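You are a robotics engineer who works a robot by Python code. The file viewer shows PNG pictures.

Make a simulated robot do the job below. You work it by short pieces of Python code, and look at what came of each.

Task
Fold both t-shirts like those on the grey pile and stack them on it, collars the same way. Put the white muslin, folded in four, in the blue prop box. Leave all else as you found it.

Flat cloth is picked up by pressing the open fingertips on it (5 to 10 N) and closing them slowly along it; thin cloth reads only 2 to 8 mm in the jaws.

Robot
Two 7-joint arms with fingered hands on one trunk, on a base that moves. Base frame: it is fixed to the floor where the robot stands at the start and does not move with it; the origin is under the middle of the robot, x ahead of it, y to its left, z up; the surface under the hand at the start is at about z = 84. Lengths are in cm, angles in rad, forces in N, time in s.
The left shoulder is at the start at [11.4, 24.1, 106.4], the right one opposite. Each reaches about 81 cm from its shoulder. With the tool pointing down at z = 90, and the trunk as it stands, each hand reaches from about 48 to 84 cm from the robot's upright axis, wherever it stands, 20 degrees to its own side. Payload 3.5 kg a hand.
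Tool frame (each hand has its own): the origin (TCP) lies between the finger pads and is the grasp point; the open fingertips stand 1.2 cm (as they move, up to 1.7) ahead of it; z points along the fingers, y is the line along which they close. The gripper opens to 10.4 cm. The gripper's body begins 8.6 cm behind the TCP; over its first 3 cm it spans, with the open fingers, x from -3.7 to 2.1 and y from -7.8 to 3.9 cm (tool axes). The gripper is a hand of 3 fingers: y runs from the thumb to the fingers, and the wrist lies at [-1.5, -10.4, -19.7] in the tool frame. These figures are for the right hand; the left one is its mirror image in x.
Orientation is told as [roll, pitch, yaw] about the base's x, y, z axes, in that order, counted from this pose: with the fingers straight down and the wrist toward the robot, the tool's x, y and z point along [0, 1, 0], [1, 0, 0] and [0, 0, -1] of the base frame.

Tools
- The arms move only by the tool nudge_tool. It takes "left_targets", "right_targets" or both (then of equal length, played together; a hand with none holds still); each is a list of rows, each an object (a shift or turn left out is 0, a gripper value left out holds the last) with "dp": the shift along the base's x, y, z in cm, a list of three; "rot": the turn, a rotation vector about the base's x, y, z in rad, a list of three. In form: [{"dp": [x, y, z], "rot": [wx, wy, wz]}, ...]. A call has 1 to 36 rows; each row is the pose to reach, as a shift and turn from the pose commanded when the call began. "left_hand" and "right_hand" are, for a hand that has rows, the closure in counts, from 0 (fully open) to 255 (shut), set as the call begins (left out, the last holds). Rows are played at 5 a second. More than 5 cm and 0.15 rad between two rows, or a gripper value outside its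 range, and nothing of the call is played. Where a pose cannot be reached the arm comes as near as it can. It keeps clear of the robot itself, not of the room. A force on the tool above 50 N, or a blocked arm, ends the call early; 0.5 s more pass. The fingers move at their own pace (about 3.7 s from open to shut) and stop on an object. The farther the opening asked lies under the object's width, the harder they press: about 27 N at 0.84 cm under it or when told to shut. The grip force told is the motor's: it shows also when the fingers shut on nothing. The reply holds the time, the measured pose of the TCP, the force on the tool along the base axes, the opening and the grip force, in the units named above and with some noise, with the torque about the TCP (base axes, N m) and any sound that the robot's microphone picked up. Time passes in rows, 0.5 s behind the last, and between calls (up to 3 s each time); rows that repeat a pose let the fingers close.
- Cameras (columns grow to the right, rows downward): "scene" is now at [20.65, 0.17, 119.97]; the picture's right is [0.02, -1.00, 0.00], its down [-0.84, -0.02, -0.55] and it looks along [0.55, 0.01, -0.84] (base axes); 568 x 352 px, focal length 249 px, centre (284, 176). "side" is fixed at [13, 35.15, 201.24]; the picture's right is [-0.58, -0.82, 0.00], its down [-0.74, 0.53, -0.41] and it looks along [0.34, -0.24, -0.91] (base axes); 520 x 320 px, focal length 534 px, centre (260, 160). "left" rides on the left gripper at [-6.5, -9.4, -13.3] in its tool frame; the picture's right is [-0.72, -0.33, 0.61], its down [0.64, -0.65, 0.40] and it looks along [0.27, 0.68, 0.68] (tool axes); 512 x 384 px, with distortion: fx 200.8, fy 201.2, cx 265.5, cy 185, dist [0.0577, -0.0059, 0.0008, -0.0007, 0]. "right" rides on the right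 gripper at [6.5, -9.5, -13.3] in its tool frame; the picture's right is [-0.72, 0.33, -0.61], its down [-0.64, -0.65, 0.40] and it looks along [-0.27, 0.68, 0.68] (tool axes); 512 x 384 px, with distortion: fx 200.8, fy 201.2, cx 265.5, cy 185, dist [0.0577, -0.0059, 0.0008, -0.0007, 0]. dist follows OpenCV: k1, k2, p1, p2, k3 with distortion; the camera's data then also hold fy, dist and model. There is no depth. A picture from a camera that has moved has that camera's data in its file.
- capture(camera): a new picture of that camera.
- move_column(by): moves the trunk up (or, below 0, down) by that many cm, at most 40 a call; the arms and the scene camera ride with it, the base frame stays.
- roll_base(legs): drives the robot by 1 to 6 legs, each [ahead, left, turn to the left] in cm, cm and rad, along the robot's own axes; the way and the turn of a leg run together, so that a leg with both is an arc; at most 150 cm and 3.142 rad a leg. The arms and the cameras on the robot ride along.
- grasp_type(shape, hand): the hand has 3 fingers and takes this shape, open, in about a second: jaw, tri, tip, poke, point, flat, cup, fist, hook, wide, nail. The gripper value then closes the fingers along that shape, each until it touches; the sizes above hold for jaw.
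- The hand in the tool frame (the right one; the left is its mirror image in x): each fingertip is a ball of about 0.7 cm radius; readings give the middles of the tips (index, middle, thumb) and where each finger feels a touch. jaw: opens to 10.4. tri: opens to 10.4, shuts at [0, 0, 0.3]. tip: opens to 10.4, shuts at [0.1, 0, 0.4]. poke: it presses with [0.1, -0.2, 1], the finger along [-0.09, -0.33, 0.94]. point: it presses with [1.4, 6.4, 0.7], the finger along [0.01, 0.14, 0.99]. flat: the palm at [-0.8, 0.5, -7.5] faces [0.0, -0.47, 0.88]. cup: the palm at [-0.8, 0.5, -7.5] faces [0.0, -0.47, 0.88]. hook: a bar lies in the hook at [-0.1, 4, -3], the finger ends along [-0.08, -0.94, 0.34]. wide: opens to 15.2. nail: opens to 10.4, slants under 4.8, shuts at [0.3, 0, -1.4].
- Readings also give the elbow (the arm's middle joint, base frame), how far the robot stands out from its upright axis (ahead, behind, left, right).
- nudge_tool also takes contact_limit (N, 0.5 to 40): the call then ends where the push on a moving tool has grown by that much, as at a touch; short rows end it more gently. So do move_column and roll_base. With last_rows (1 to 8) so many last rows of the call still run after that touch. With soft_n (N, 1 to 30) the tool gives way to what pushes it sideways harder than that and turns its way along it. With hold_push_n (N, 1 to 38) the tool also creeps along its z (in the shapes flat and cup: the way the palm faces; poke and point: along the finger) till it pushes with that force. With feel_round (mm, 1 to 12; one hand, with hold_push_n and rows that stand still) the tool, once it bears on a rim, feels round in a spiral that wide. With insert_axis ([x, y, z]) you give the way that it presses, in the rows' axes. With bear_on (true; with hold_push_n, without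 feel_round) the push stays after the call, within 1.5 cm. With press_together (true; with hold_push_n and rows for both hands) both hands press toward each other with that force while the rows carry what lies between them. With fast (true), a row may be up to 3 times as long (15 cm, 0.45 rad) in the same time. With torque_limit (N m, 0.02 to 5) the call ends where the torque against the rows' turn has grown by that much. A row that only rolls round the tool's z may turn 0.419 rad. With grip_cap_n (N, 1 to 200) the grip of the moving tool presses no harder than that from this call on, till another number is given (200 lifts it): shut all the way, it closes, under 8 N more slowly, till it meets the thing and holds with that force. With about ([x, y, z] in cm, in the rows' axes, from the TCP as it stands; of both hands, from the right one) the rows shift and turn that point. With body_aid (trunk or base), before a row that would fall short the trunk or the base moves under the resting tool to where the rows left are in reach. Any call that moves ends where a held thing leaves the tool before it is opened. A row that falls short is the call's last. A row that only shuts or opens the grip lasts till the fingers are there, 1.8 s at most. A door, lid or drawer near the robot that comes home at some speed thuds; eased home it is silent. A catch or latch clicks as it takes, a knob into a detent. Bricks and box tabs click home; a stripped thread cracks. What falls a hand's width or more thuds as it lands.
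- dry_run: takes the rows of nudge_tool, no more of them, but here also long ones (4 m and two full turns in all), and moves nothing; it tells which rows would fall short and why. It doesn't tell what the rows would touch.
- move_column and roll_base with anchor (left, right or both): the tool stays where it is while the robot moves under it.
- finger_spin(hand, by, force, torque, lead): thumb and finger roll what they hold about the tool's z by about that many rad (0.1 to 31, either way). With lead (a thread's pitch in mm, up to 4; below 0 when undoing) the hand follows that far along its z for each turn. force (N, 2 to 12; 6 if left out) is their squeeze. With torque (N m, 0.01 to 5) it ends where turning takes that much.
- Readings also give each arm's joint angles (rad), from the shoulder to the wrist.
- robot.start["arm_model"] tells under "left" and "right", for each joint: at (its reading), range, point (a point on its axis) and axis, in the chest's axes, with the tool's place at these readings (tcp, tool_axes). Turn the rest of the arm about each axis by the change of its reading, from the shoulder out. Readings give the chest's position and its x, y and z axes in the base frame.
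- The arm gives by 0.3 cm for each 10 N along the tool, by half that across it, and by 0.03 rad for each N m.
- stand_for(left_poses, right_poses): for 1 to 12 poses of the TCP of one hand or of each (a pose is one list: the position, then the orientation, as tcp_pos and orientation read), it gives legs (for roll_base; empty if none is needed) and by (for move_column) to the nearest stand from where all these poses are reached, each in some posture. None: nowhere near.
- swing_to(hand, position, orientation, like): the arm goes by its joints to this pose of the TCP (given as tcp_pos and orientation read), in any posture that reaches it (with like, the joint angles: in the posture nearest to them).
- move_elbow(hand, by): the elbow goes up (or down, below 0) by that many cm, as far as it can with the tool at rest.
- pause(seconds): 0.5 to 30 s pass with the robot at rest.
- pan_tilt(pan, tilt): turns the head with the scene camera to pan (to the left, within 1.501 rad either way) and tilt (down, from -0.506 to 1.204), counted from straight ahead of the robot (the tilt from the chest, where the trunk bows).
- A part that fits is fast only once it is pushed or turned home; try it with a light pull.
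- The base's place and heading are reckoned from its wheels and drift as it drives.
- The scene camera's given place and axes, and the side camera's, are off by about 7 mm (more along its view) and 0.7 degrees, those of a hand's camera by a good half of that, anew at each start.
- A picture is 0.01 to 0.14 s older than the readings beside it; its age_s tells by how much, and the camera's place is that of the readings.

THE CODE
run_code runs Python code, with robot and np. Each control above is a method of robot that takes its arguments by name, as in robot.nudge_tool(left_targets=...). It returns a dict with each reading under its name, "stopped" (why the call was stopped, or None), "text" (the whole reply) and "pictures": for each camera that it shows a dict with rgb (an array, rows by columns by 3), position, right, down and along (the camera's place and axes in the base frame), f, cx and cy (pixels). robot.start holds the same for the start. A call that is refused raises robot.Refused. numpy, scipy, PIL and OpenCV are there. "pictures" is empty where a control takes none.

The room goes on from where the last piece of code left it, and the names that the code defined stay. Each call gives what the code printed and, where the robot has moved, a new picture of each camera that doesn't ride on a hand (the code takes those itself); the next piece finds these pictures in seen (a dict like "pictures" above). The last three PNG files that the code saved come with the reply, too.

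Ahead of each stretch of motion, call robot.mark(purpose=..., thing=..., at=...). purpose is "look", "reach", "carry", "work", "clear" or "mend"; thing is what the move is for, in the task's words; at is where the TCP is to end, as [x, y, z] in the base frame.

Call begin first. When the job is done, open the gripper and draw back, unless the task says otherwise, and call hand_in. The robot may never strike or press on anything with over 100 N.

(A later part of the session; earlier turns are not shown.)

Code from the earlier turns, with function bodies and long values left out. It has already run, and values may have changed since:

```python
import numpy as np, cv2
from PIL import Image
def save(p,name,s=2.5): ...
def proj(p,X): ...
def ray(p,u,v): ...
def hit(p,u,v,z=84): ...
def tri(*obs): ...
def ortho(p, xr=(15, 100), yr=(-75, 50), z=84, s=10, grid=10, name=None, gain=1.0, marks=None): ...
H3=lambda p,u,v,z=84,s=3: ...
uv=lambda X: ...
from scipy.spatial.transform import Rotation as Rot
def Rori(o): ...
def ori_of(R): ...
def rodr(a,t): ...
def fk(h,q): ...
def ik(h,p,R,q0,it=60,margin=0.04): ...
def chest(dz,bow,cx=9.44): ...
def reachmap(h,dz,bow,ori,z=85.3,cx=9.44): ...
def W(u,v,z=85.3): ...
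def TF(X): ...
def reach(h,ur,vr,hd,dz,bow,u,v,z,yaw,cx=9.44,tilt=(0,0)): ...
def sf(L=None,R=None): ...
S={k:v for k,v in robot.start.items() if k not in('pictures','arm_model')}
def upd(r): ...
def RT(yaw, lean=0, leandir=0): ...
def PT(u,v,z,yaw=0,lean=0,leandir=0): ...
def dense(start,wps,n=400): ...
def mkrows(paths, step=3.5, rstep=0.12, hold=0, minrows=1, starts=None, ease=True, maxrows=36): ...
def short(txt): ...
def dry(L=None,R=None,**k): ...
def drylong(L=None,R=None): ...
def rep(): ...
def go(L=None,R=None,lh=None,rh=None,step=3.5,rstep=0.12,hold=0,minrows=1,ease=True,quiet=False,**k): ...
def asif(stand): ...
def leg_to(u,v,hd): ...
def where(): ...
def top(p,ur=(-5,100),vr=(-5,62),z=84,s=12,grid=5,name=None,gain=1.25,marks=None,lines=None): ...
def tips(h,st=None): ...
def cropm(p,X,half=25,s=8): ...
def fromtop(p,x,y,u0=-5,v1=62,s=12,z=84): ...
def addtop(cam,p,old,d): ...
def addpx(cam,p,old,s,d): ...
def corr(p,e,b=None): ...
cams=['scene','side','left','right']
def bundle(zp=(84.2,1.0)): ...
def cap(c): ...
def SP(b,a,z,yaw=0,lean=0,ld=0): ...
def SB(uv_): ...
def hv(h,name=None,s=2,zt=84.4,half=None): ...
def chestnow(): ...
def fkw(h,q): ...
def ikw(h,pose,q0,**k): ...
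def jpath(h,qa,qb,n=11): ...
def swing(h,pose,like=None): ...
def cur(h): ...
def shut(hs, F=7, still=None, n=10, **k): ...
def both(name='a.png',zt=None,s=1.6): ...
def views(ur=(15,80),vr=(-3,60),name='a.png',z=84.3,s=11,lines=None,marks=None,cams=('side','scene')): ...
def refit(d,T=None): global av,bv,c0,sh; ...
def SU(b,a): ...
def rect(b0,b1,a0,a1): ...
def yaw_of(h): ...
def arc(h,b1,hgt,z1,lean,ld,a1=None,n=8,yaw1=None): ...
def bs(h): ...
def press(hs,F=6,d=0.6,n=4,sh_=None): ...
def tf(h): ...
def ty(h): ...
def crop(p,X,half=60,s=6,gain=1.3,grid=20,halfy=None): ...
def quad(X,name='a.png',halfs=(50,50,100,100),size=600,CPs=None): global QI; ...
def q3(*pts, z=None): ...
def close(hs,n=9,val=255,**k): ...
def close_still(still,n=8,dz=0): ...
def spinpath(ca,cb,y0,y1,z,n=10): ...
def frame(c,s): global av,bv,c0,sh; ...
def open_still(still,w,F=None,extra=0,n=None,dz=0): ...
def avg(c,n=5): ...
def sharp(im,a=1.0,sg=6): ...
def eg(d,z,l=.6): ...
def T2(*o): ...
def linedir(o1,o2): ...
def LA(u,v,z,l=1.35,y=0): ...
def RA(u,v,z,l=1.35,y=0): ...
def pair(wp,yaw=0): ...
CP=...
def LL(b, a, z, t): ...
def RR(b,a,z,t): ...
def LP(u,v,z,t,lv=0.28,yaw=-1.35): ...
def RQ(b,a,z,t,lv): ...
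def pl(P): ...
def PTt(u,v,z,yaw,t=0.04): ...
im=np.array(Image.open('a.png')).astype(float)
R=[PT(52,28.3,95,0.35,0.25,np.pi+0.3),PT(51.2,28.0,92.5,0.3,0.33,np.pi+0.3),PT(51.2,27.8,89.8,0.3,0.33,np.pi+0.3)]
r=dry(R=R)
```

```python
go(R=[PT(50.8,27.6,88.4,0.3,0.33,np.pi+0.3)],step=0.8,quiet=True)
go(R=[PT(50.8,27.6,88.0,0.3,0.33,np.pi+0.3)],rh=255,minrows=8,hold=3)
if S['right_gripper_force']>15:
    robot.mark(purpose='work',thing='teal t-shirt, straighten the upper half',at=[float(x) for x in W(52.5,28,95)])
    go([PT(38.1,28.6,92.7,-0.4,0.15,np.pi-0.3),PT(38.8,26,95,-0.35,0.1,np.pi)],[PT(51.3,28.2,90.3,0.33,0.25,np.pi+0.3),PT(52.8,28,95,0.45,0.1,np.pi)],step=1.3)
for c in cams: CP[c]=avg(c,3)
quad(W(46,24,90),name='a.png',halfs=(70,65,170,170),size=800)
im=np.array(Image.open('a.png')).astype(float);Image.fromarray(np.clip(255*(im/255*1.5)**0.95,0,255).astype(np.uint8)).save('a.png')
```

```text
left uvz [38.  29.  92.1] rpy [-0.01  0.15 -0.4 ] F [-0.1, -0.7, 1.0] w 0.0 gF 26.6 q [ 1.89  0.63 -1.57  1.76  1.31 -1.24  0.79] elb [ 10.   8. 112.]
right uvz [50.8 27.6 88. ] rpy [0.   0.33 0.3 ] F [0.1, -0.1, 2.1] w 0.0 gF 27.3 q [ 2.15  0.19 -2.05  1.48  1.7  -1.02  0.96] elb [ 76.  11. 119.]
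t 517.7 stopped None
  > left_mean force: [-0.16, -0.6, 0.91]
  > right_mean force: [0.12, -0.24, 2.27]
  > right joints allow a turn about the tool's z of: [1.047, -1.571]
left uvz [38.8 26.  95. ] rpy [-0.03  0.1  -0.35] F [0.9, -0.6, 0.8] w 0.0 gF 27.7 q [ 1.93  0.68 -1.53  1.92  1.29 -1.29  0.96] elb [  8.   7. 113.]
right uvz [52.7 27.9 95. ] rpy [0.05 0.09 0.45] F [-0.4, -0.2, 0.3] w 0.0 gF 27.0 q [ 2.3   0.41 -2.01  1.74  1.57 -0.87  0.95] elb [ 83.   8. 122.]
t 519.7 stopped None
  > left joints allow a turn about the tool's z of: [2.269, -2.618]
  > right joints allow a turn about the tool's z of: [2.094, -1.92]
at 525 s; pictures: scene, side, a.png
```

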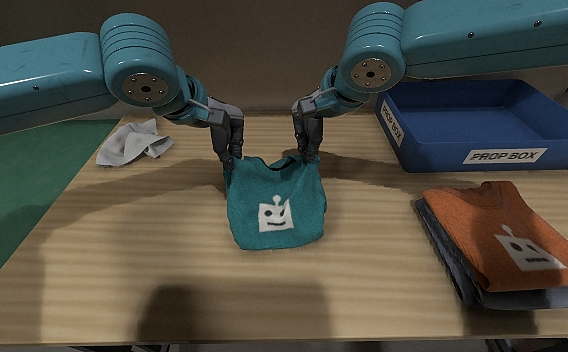

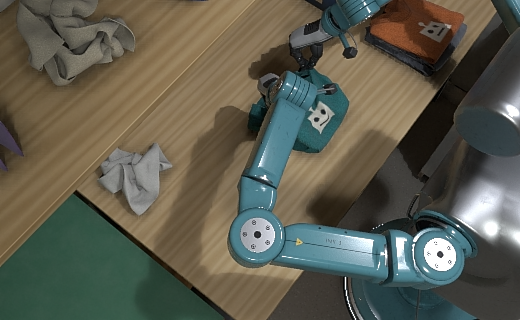

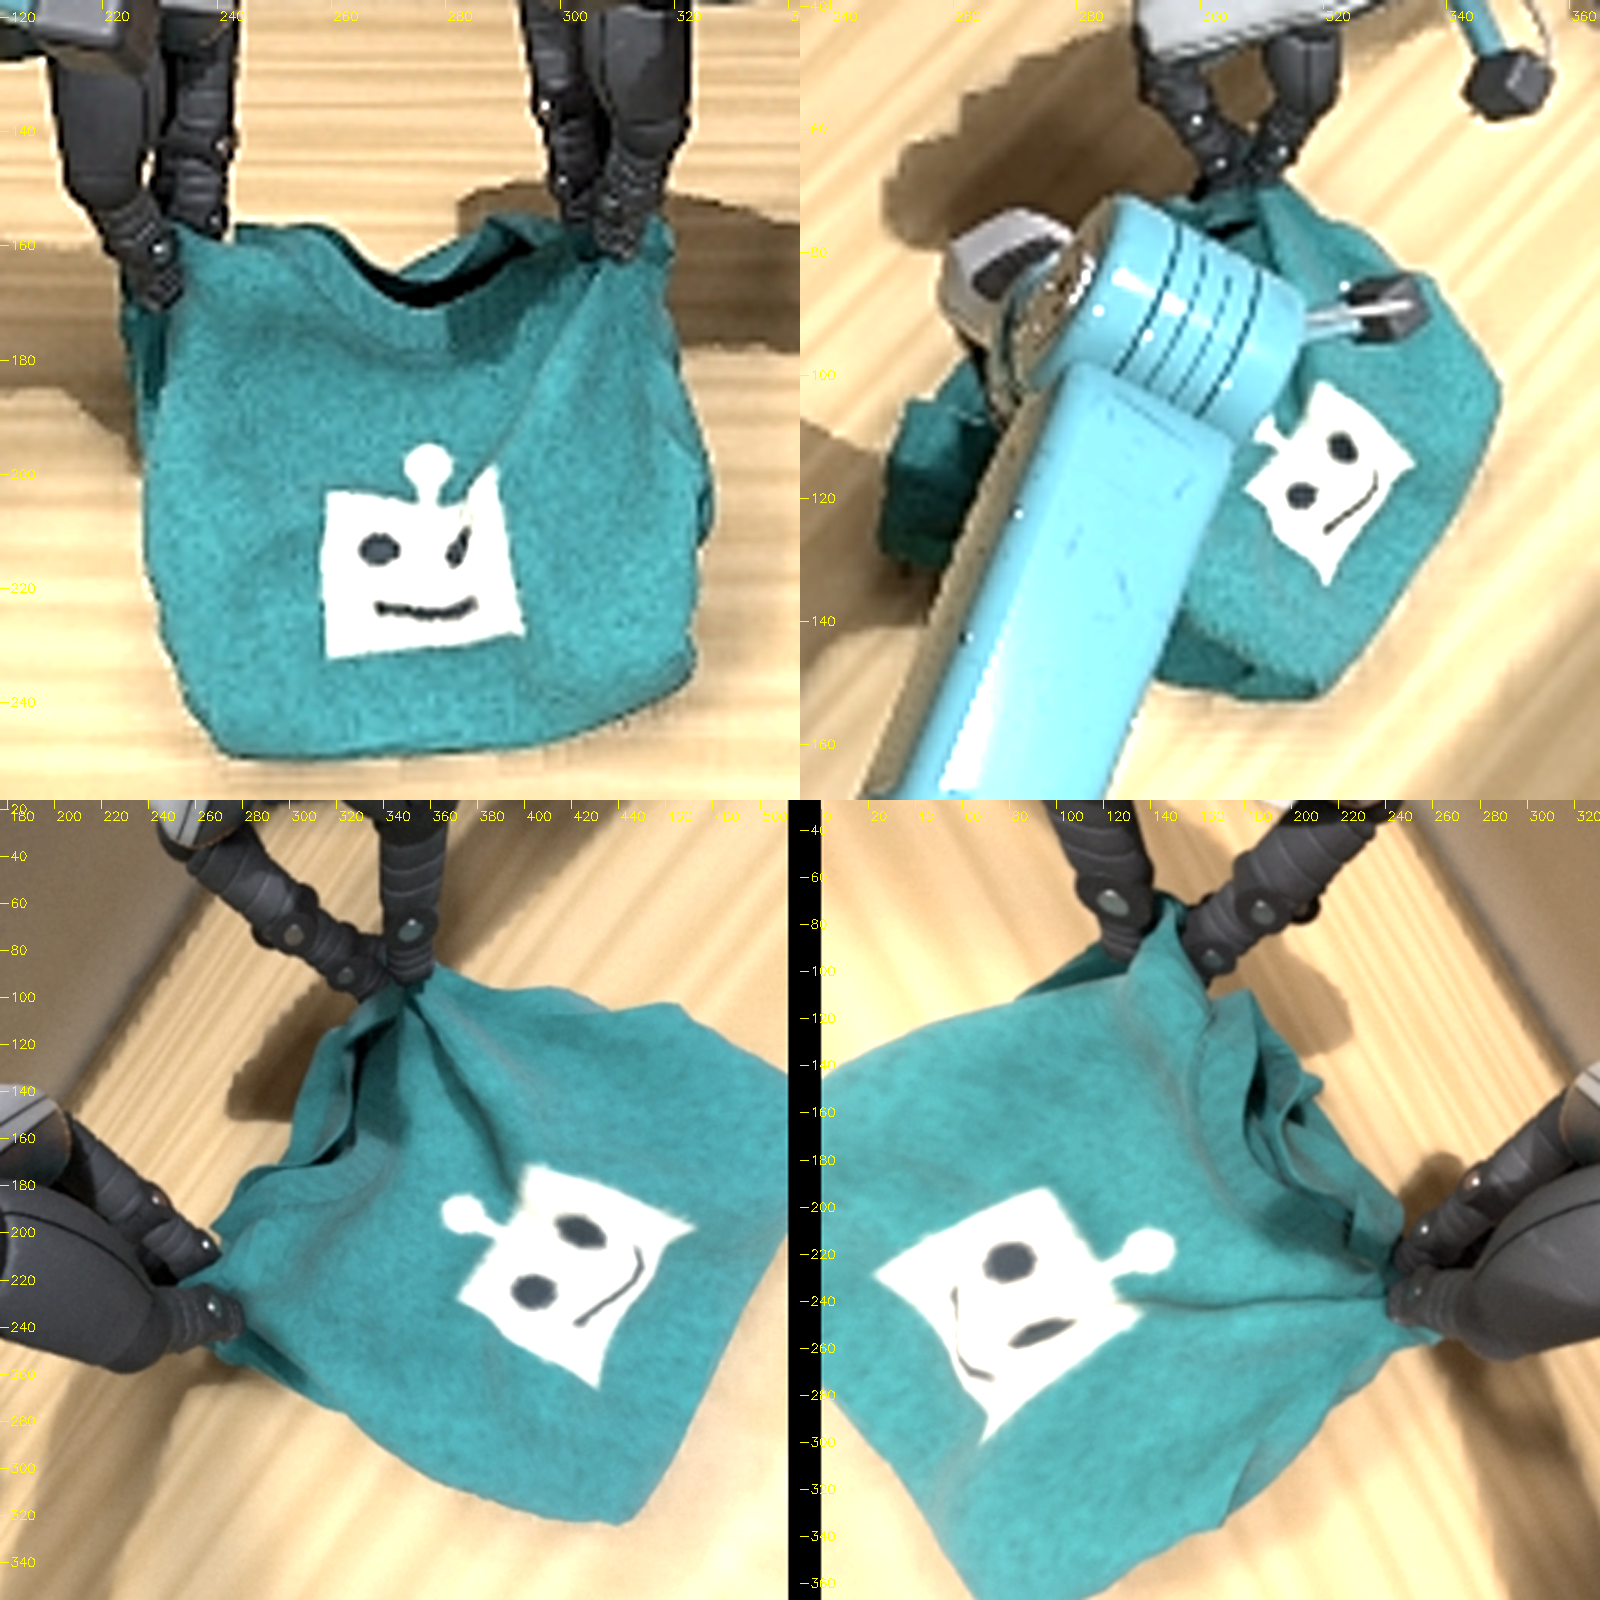

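```python
frame((45.0,33.3),0.17)   # a=0 at the hem
print(SB(tf('left')),SB(tf('right')))
L=[SP(-7.3,-11,101,-0.5,0.0,0),SP(-7.3,-17,105,-0.55,0.05,0)]
R=[SP(7.3,-11,101,0.4,0.0,0),SP(7.3,-17,105,0.45,0.05,0)]
r=dry(L,R,step=2.5)
if 'every row' in r['text']:
    go(L,R,step=2.2)
    views(ur=(25,70),vr=(-4,50),name='a.png',s=16,lines=[rect(-8.8,8.8,-21,0)])
    both('b.png')
```

```text
[-7.38650103 -6.13123045] [ 6.72343082 -6.59234151]
8 rows: every row is in reach
left uvz [ 40.8  15.3 105. ] rpy [ 0.02 -0.04 -0.38] F [0.6, 0.4, 0.5] w 0.0 gF 27.3 q [ 2.18  0.69 -1.37  2.3   1.43 -1.5   1.26] elb [  8.   5. 120.]
right uvz [ 55.1  17.8 105. ] rpy [-0.02 -0.04  0.62] F [0.2, 0.2, -0.3] w 0.0 gF 27.1 q [ 2.6   0.65 -1.9   2.16  1.62 -0.95  0.96] elb [ 89.   1. 127.]
t 532.1 stopped None
  > left joints allow a turn about the tool's z of: [3.84, -2.618]
  > right joints allow a turn about the tool's z of: [2.793, -3.316]
at 535 s; pictures: scene, side, a.png, b.png
```

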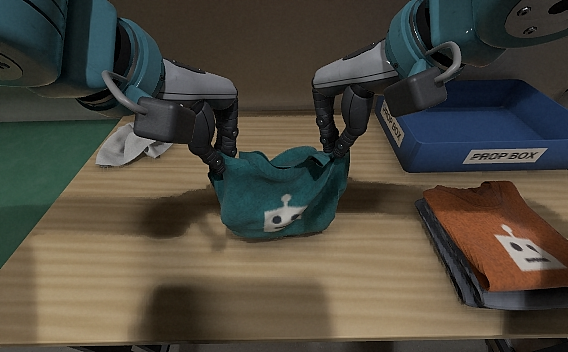

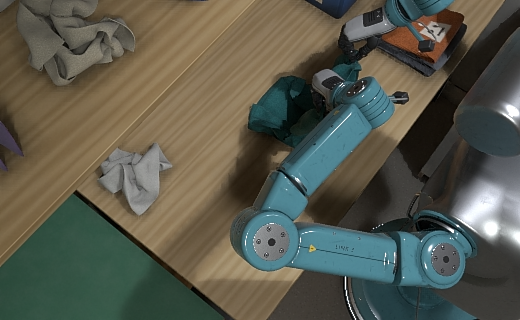

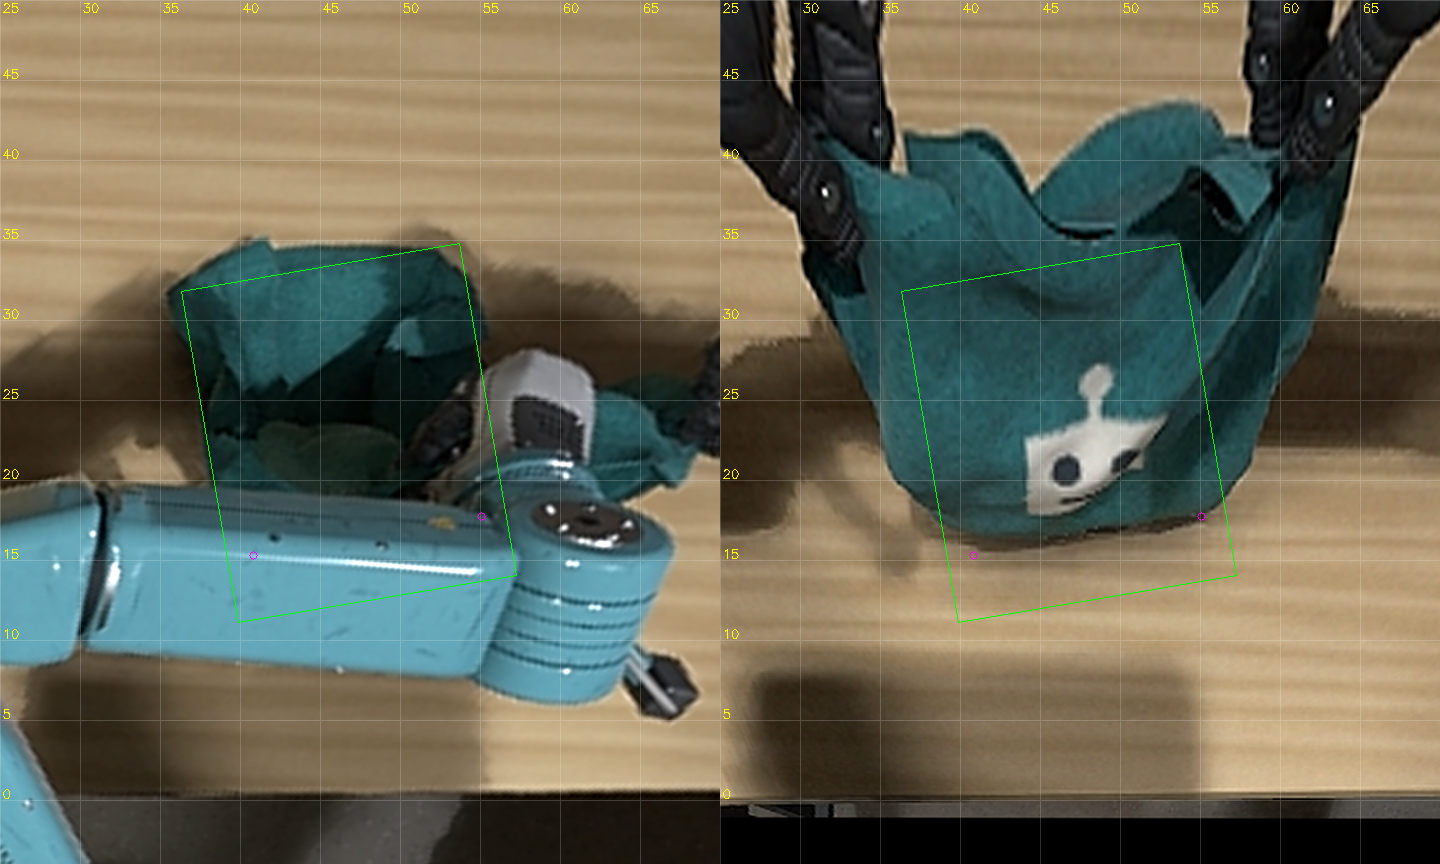

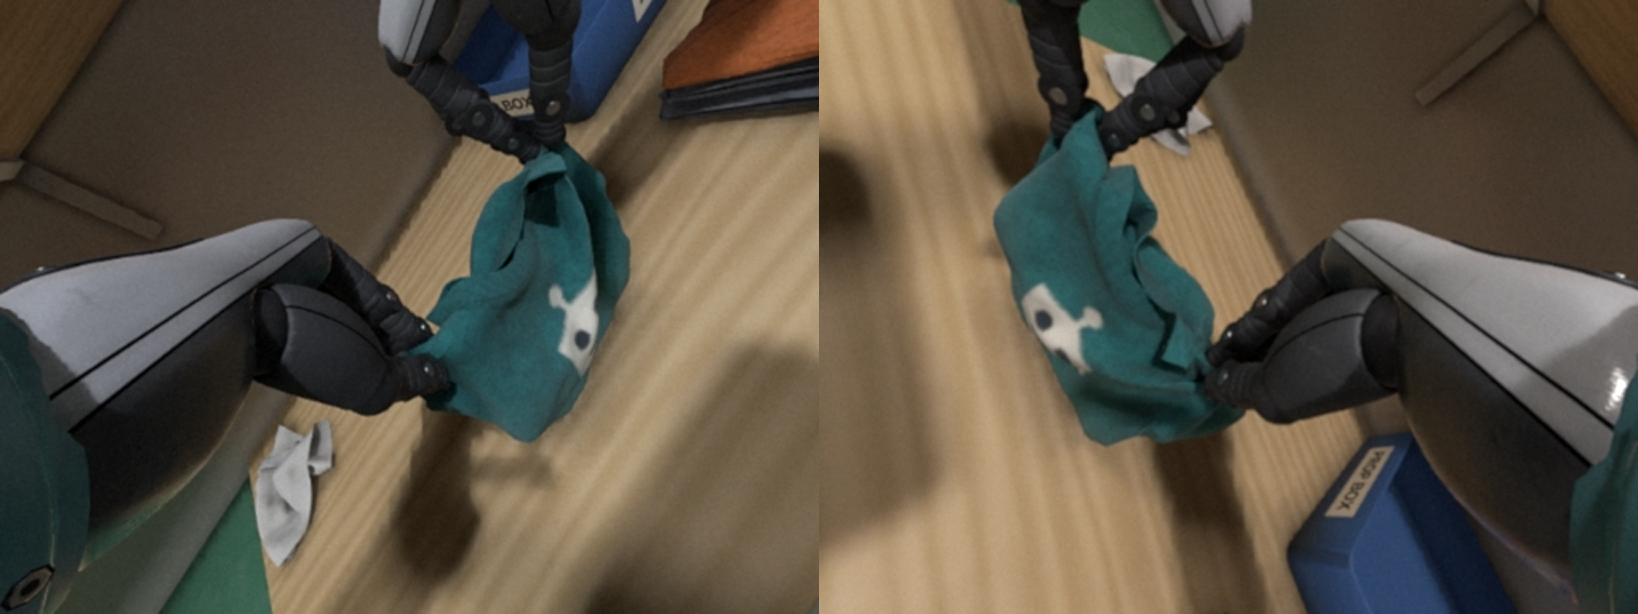

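```python
frame((45.2,34.2),0.13)
print(SB(tf('left')),SB(tf('right')))
wp=[(-20.5,102.3,0.05),(-15,99.8,0.0),(-8.5,94.8,-0.08),(-3.3,88.8,-0.12)]
L=[SP(-7.55,a,z,-0.45,abs(l),0 if l>0 else np.pi) for a,z,l in wp]
R=[SP(7.55,a,z,0.4,abs(l),0 if l>0 else np.pi) for a,z,l in wp]
r=dry(L,R,step=2.2)
if 'every row' in r['text']:
    robot.mark(purpose='work',thing='teal t-shirt, fold in half',at=[float(x) for x in R[-1][0]])
    go(L,R,step=2.0)
    views(ur=(25,70),vr=(4,50),name='a.png',s=17,z=86.5,lines=[rect(-8.8,8.8,-21,0)])
    both('b.png')
```

```text
[ -6.7842102  -18.18957617] [  7.66201291 -17.58630361]
15 rows: every row is in reach
left uvz [38.1 30.  88.8] rpy [-0.05  0.11 -0.32] F [0.0, -0.9, 0.7] w 0.0 gF 27.1 q [ 1.83  0.64 -1.61  1.77  1.2  -1.15  0.92] elb [  9.   8. 110.]
right uvz [53.1 31.9 88.8] rpy [0.05 0.1  0.54] F [0.0, -0.6, 0.3] w 0.0 gF 26.7 q [ 2.13  0.36 -2.06  1.54  1.58 -0.76  0.72] elb [ 81.  10. 118.]
t 542.5 stopped None
  > left joints allow a turn about the tool's z of: [1.92, -2.269]
  > right joints allow a turn about the tool's z of: [1.92, -1.396]
at 543 s; pictures: scene, side, a.png, b.png
```

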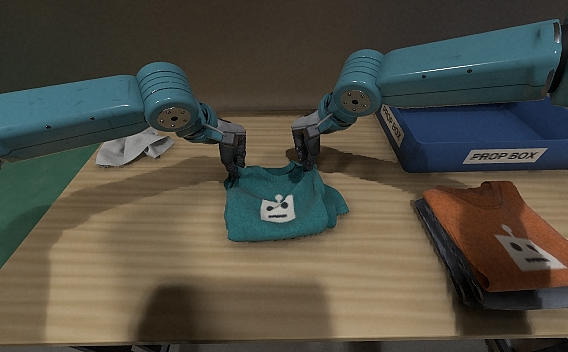

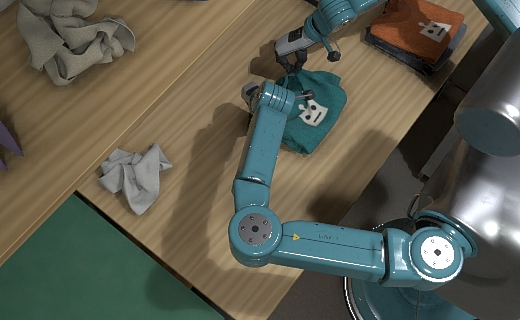

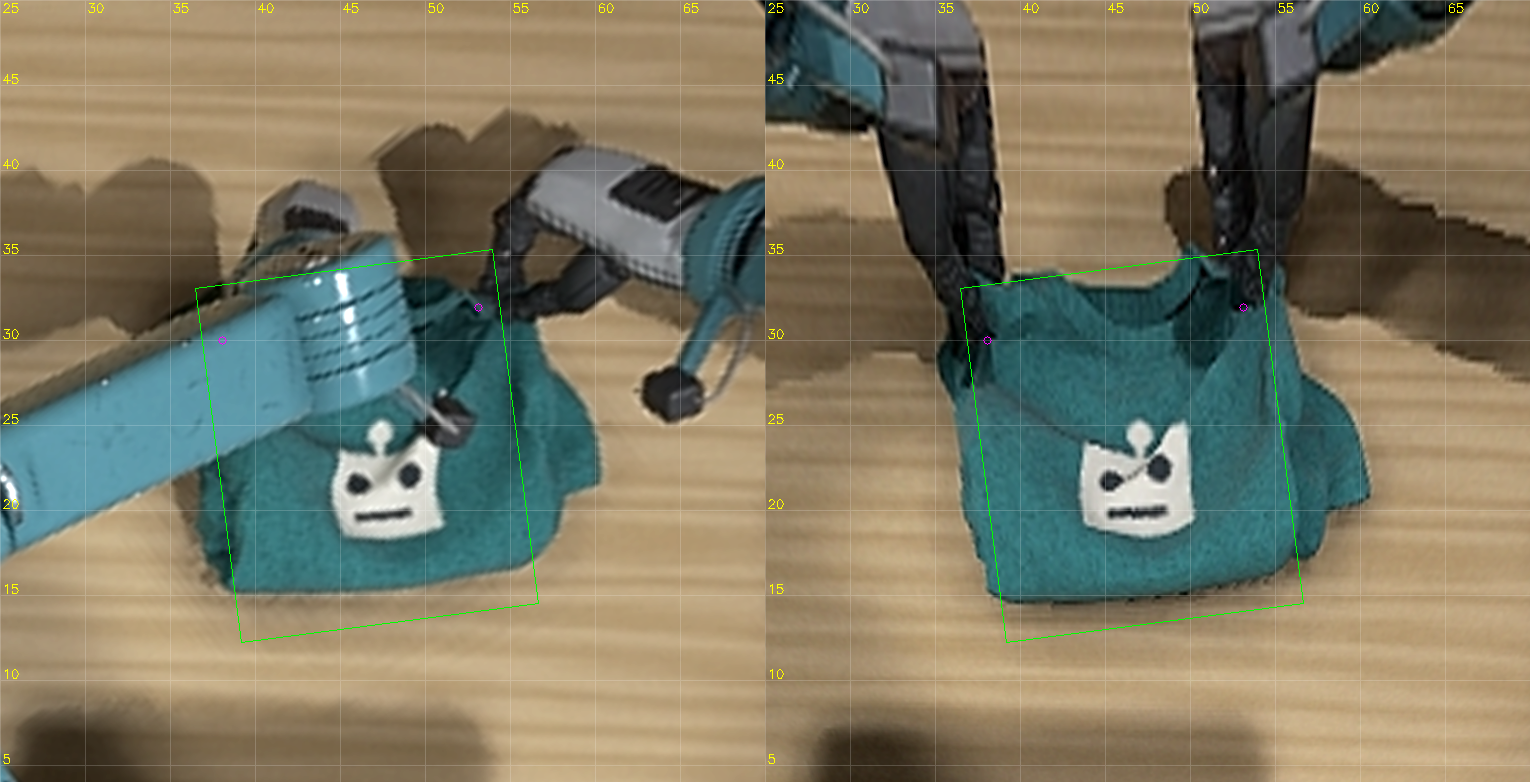

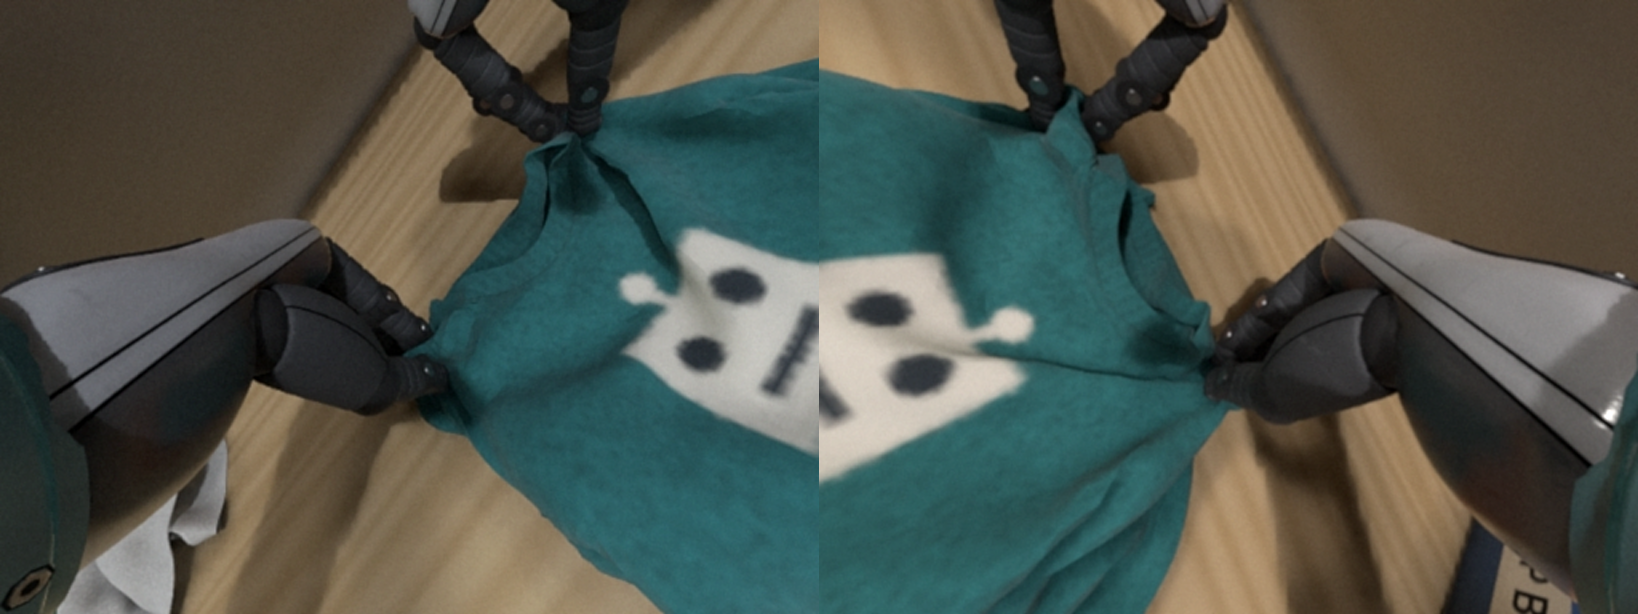

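```python
go([SP(-7.6,-3.2,87.7,-0.45,0.12,np.pi)],[SP(7.7,-3.2,87.9,0.4,0.12,np.pi)],step=1,quiet=True)
robot.mark(purpose='clear',thing='teal t-shirt, right shoulder',at=[float(x) for x in W(62,27,93)])
go(R=[SP(7.9,-1.8,87.9,0.4,0.12,np.pi)],rh=150,minrows=7,quiet=True)
go(R=[SP(8.6,-0.8,91,0.35,0.1,np.pi),PT(60,30,94,0.25,0.2,np.pi/2),PT(66,25,92,0.15,0.45,np.pi/2)],step=2.5)
for c in cams: CP[c]=avg(c,3)
quad(W(56,24,86),name='a.png',halfs=(50,50,170,130),size=800)
im=np.array(Image.open('a.png')).astype(float);Image.fromarray(np.clip(255*(im/255*1.5)**0.95,0,255).astype(np.uint8)).save('a.png')
```

```text
left uvz [38.  30.  87.6] rpy [-0.05  0.1  -0.32] F [0.4, -0.5, 0.2] w 0.0 gF 27.0 q [ 1.8   0.64 -1.62  1.76  1.18 -1.13  0.91] elb [  9.   8. 110.]
right uvz [66. 25. 92.] rpy [ 0.45 -0.06  0.13] F [-1.4, 0.1, 0.6] w 4.24 gF 0.1 q [ 2.24  1.08 -2.14  2.14  1.15 -0.59  1.32] elb [ 98.  -2. 115.]
t 548.3 stopped None
  > right joints allow a turn about the tool's z of: [2.967, -0.175]
at 548 s; pictures: scene, side, a.png
```

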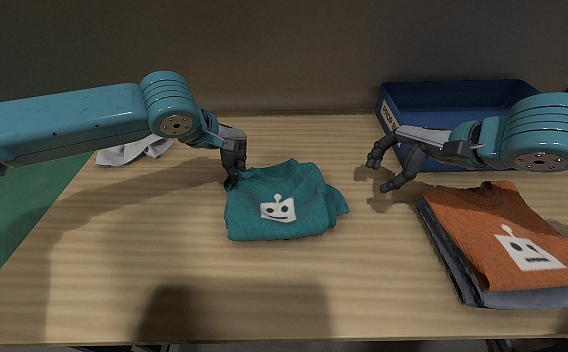

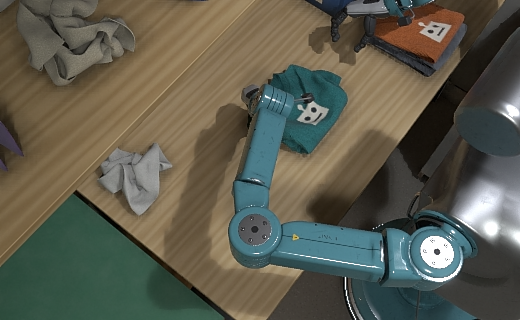

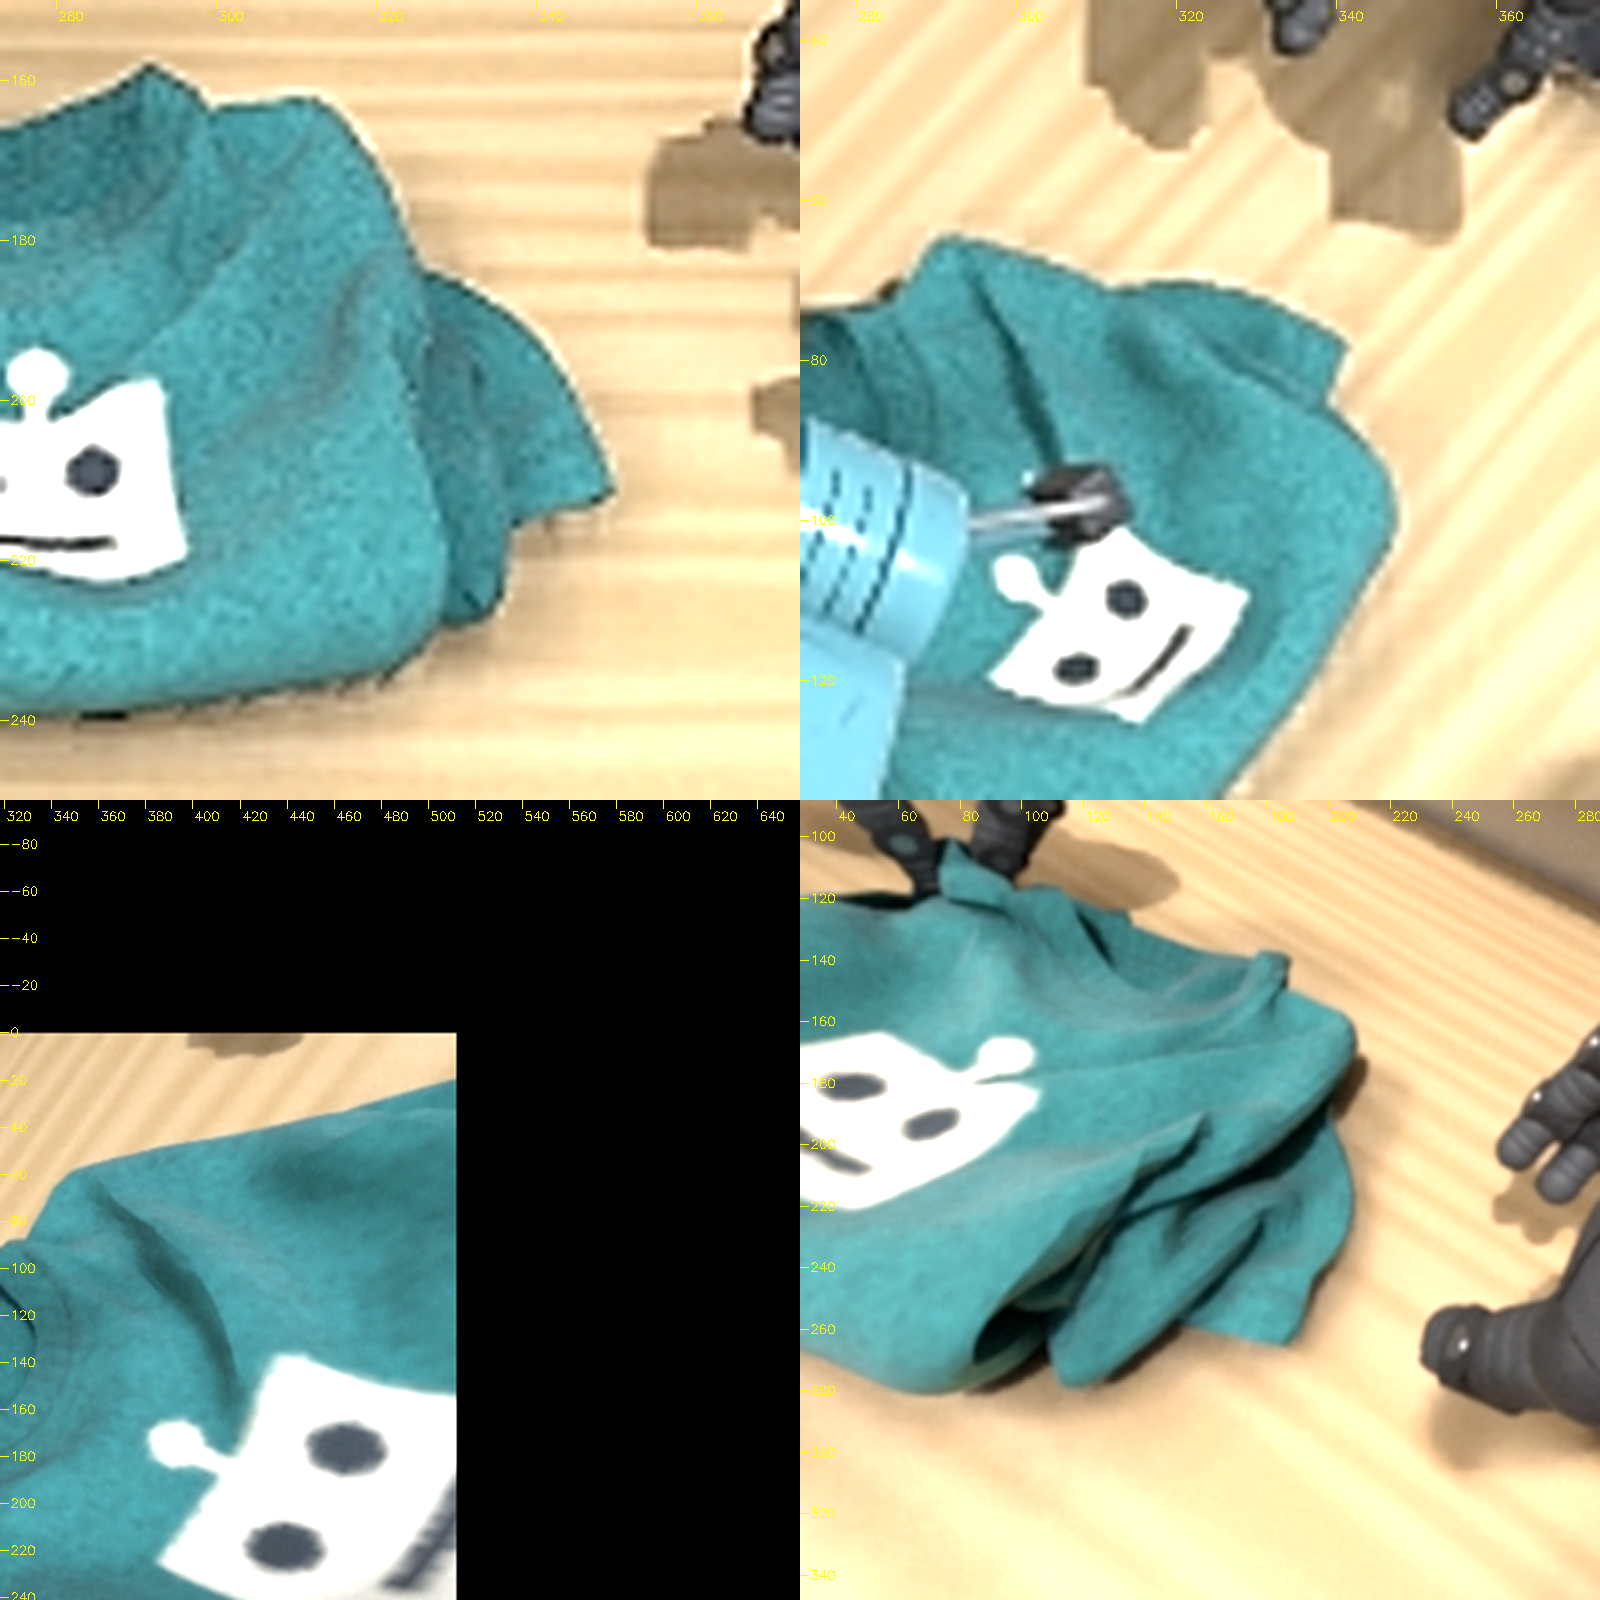

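```python
print('cuff corner',q3((613,490),(1345,343),(1288,1345)))
print('roll near end',q3((490,618),(1075,1385)))
print('roll far end',q3((478,370),(1262,1215)))
print('top edge',q3((385,265),(1203,1115)),q3((440,560),(990,1310)))
print('shoulder',q3((315,97),(950,236),(1352,1020)), 'collar pt',q3((150,63),(1285,955)))
print('fold corner',q3((415,660),(935,1393)), q3((415,660),(1397,510)))
print('eyes',q3((93,470),(1125,598),(930,1123),(345,1448)))
Image.fromarray(np.hstack([top(CP[c],ur=(46,66),vr=(12,38),z=85.3,s=26,grid=2,gain=1.7) for c in ('scene','side','right')])).save('b.png')
```

```text
cuff corner (array([61.3, 22.1, 84.8]), array([0.14, 0.1 , 0.06]))
roll near end (array([57.5, 18.3, 85. ]), array([0.07, 0.07]))
roll far end (array([58. , 24.7, 86.3]), array([0.08, 0.08]))
top edge (array([55.5, 25.1, 89.5]), array([0.28, 0.28])) (array([55.9, 18. , 88. ]), array([0.18, 0.18]))
shoulder (array([54.8, 33.3, 87.9]), array([0.32, 0.21, 0.15])) collar pt (array([49.9, 35. , 87.8]), array([0., 0.]))
fold corner (array([55.5, 16.6, 85.9]), array([0.02, 0.02])) (array([55.7, 16.4, 86.9]), array([0.51, 0.51]))
eyes (array([48.3, 21.4, 86.8]), array([0.11, 0.2 , 0.06, 0.08]))
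at 548 s; pictures: b.png
```

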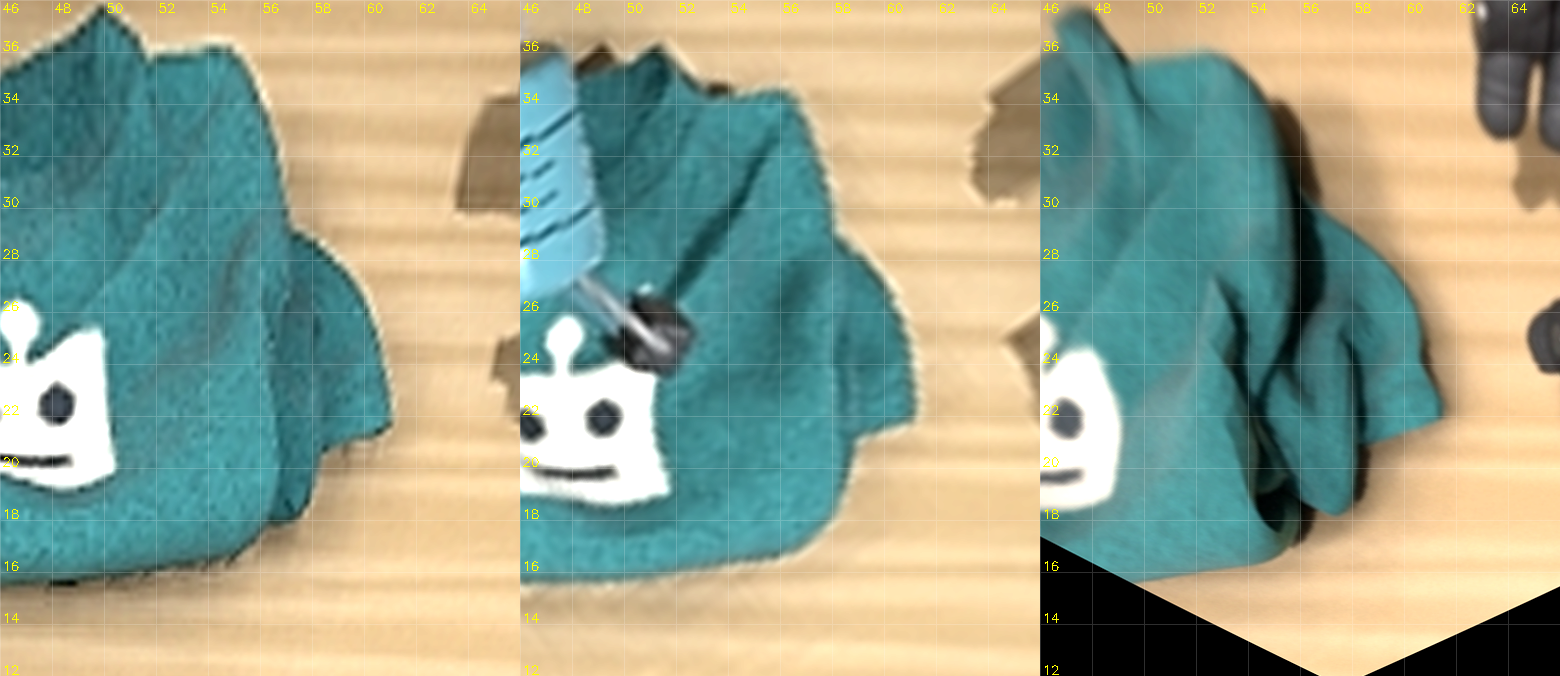

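```python
tr=np.array(S['right_fingertips']);print(tr)
def tuck(u,v,z,phi):
    # pose with thumb and middle fingertip level, their midpoint at (u,v,z); fingers point toward -u
    best=None
    for ro in np.arange(-0.4,0.4,0.005):
        Rm=RT(0.1,phi,np.pi/2+0.1)@Rot.from_euler('z',ro).as_matrix();o=tr@Rm.T
        e=abs(o[1][2]-o[2][2])
        if best is None or e<best[0]:best=(e,Rm,o)
    _,Rm,o=best;return (W(u,v,z)-(o[1]+o[2])/2,Rm)
path=[(62.8,23.6,85.6,0.68),(59.5,23.5,85.45,0.75),(56.5,23.4,86.05,0.88),(53.5,23.2,86.2,1.0),(50.3,23.0,86.3,1.05)]
R=[tuck(*p) for p in path]
for P in R:
    wr=P[0]+P[1]@np.array([-1.5,-10.4,-19.7]);bd=[TF(P[0]+P[1]@np.array([x,y,z])) for x in(-3.7,2.1) for y in(-7.8,3.9) for z in(-8.6,-11.6)]
    print(TF(P[0]).round(1),'wrist',TF(wr).round(1),'lowest body',min(bd,key=lambda a:a[2]).round(1),[TF(P[0]+o).round(1).tolist() for o in tr@P[1].T])
dry(R=R);
```

```text
[[ 0.63  2.88  0.37]
 [-1.09  2.87  0.43]
 [ 0.   -2.99  0.31]]
[62.6 23.5 86.2] wrist [78.7 15.2 99.3] lowest body [72.7 17.7 89.6] [[61.2, 26.1, 86.7], [62.4, 26.6, 85.6], [63.2, 20.6, 85.6]]
[59.4 23.4 86.1] wrist [76.3 15.2 98.1] lowest body [69.7 17.6 88.8] [[58.0, 26.0, 86.6], [59.1, 26.5, 85.4], [59.9, 20.5, 85.5]]
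[56.4 23.3 86.7] wrist [74.8 15.2 96.5] lowest body [67.  17.5 88.2] [[55.1, 25.9, 87.4], [56.1, 26.4, 86.0], [56.9, 20.4, 86.1]]
[53.5 23.2 86.9] wrist [72.9 15.1 94.6] lowest body [64.2 17.3 87.2] [[52.3, 25.8, 87.6], [53.1, 26.2, 86.2], [53.9, 20.2, 86.2]]
[50.4 23.  87. ] wrist [70.1 15.  93.7] lowest body [61.  17.1 86.8] [[49.2, 25.6, 87.8], [49.9, 26.0, 86.3], [50.7, 20.0, 86.3]]
8 rows: every row is in reach
at 548 s; pictures: scene, side
```

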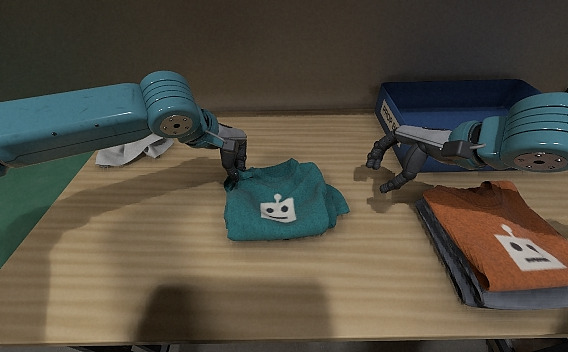

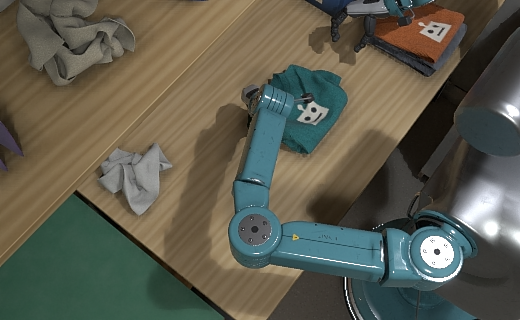

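```python
path=[(62.6,23.6,85.7,0.58),(59.5,23.5,85.45,0.64),(56.5,23.4,86.0,0.73),(53.5,23.2,86.2,0.82),(50.5,23.0,86.3,0.88)]
R=[tuck(*p) for p in path]
print([TF(P[0]+P[1]@np.array([-1.5,-10.4,-19.7])).round(1).tolist() for P in R])
robot.mark(purpose='mend',thing='teal t-shirt, tuck the right sleeve in',at=[float(x) for x in R[-1][0]])
press(['left'],F=3,d=0.8,n=3)
go(R=R[:1],step=2,quiet=True)
go(R=R[1:3],step=1.0,contact_limit=6)
both('b.png')
```

```text
[[77.1, 15.1, 100.8], [74.9, 15.1, 99.7], [73.1, 15.1, 98.9], [71.2, 15.0, 97.7], [68.8, 14.8, 96.8]]
left uvz [38.1 30.1 86.9] rpy [-0.05  0.11 -0.32] F [-0.4, -0.4, 0.8] w 0.0 gF 26.9 q [ 1.79  0.64 -1.62  1.76  1.16 -1.12  0.92] elb [  9.   8. 109.]
right uvz [56.4 23.4 86.6] rpy [ 0.72 -0.14  0.25] F [-2.4, 0.1, 0.6] w 4.24 gF 0.1 q [ 1.72  0.96 -1.85  2.08  0.7  -0.34  1.62] elb [ 96.   2. 107.]
t 553.6 stopped None
  > right joints allow a turn about the tool's z of: [2.967, -6.283]
at 554 s; pictures: scene, side, b.png
```

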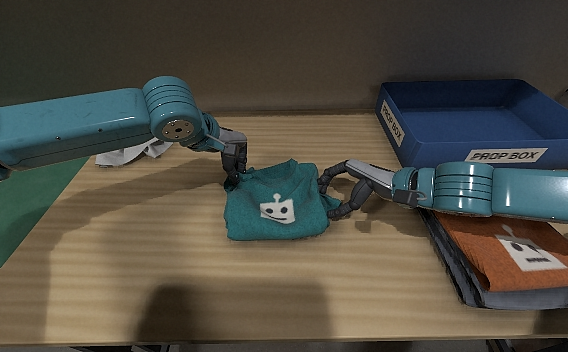

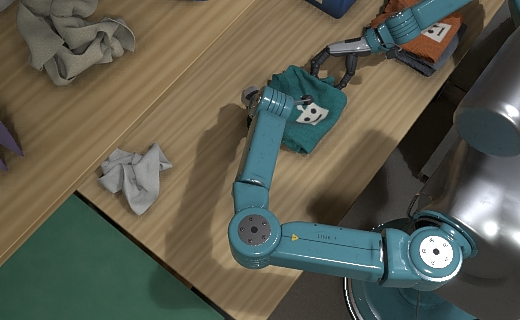

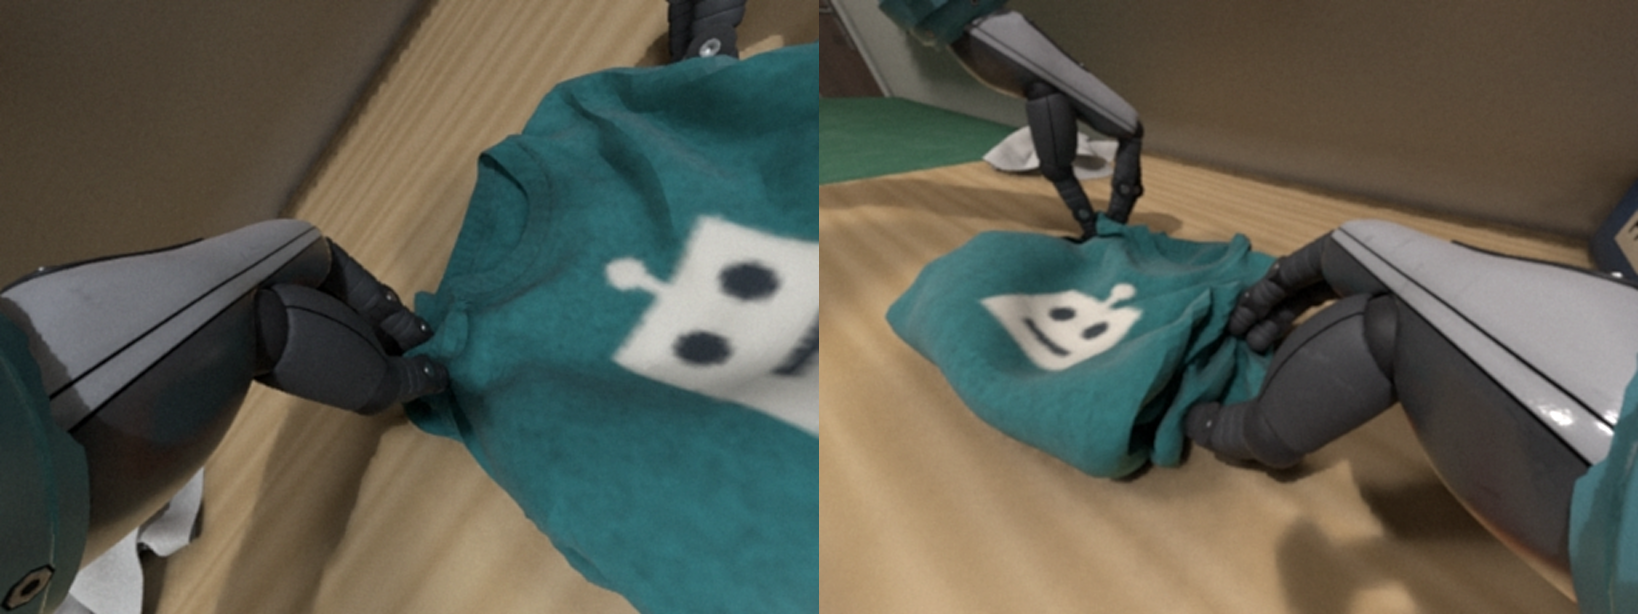

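```python
go(R=[tuck(54.3,23.3,86.0,0.8),tuck(52.3,23.1,86.1,0.86)],step=0.9,contact_limit=6)
both('b.png')
views(ur=(30,68),vr=(8,42),name='a.png',s=21,z=86.5,lines=[rect(-8.8,8.8,-21,0)])
```

```text
left uvz [38.1 30.1 86.9] rpy [-0.05  0.11 -0.32] F [0.1, -0.4, 0.6] w 0.0 gF 27.6 q [ 1.79  0.64 -1.62  1.76  1.16 -1.12  0.92] elb [  9.   8. 109.]
right uvz [52.3 23.1 86.8] rpy [ 0.85 -0.15  0.23] F [-2.7, -0.4, 1.1] w 4.24 gF 0.0 q [ 1.51  0.89 -1.66  2.06  0.55 -0.35  1.75] elb [ 95.   3. 103.]
t 555.8 stopped None
  > right joints allow a turn about the tool's z of: [2.967, -6.283]
at 556 s; pictures: scene, side, b.png, a.png
```

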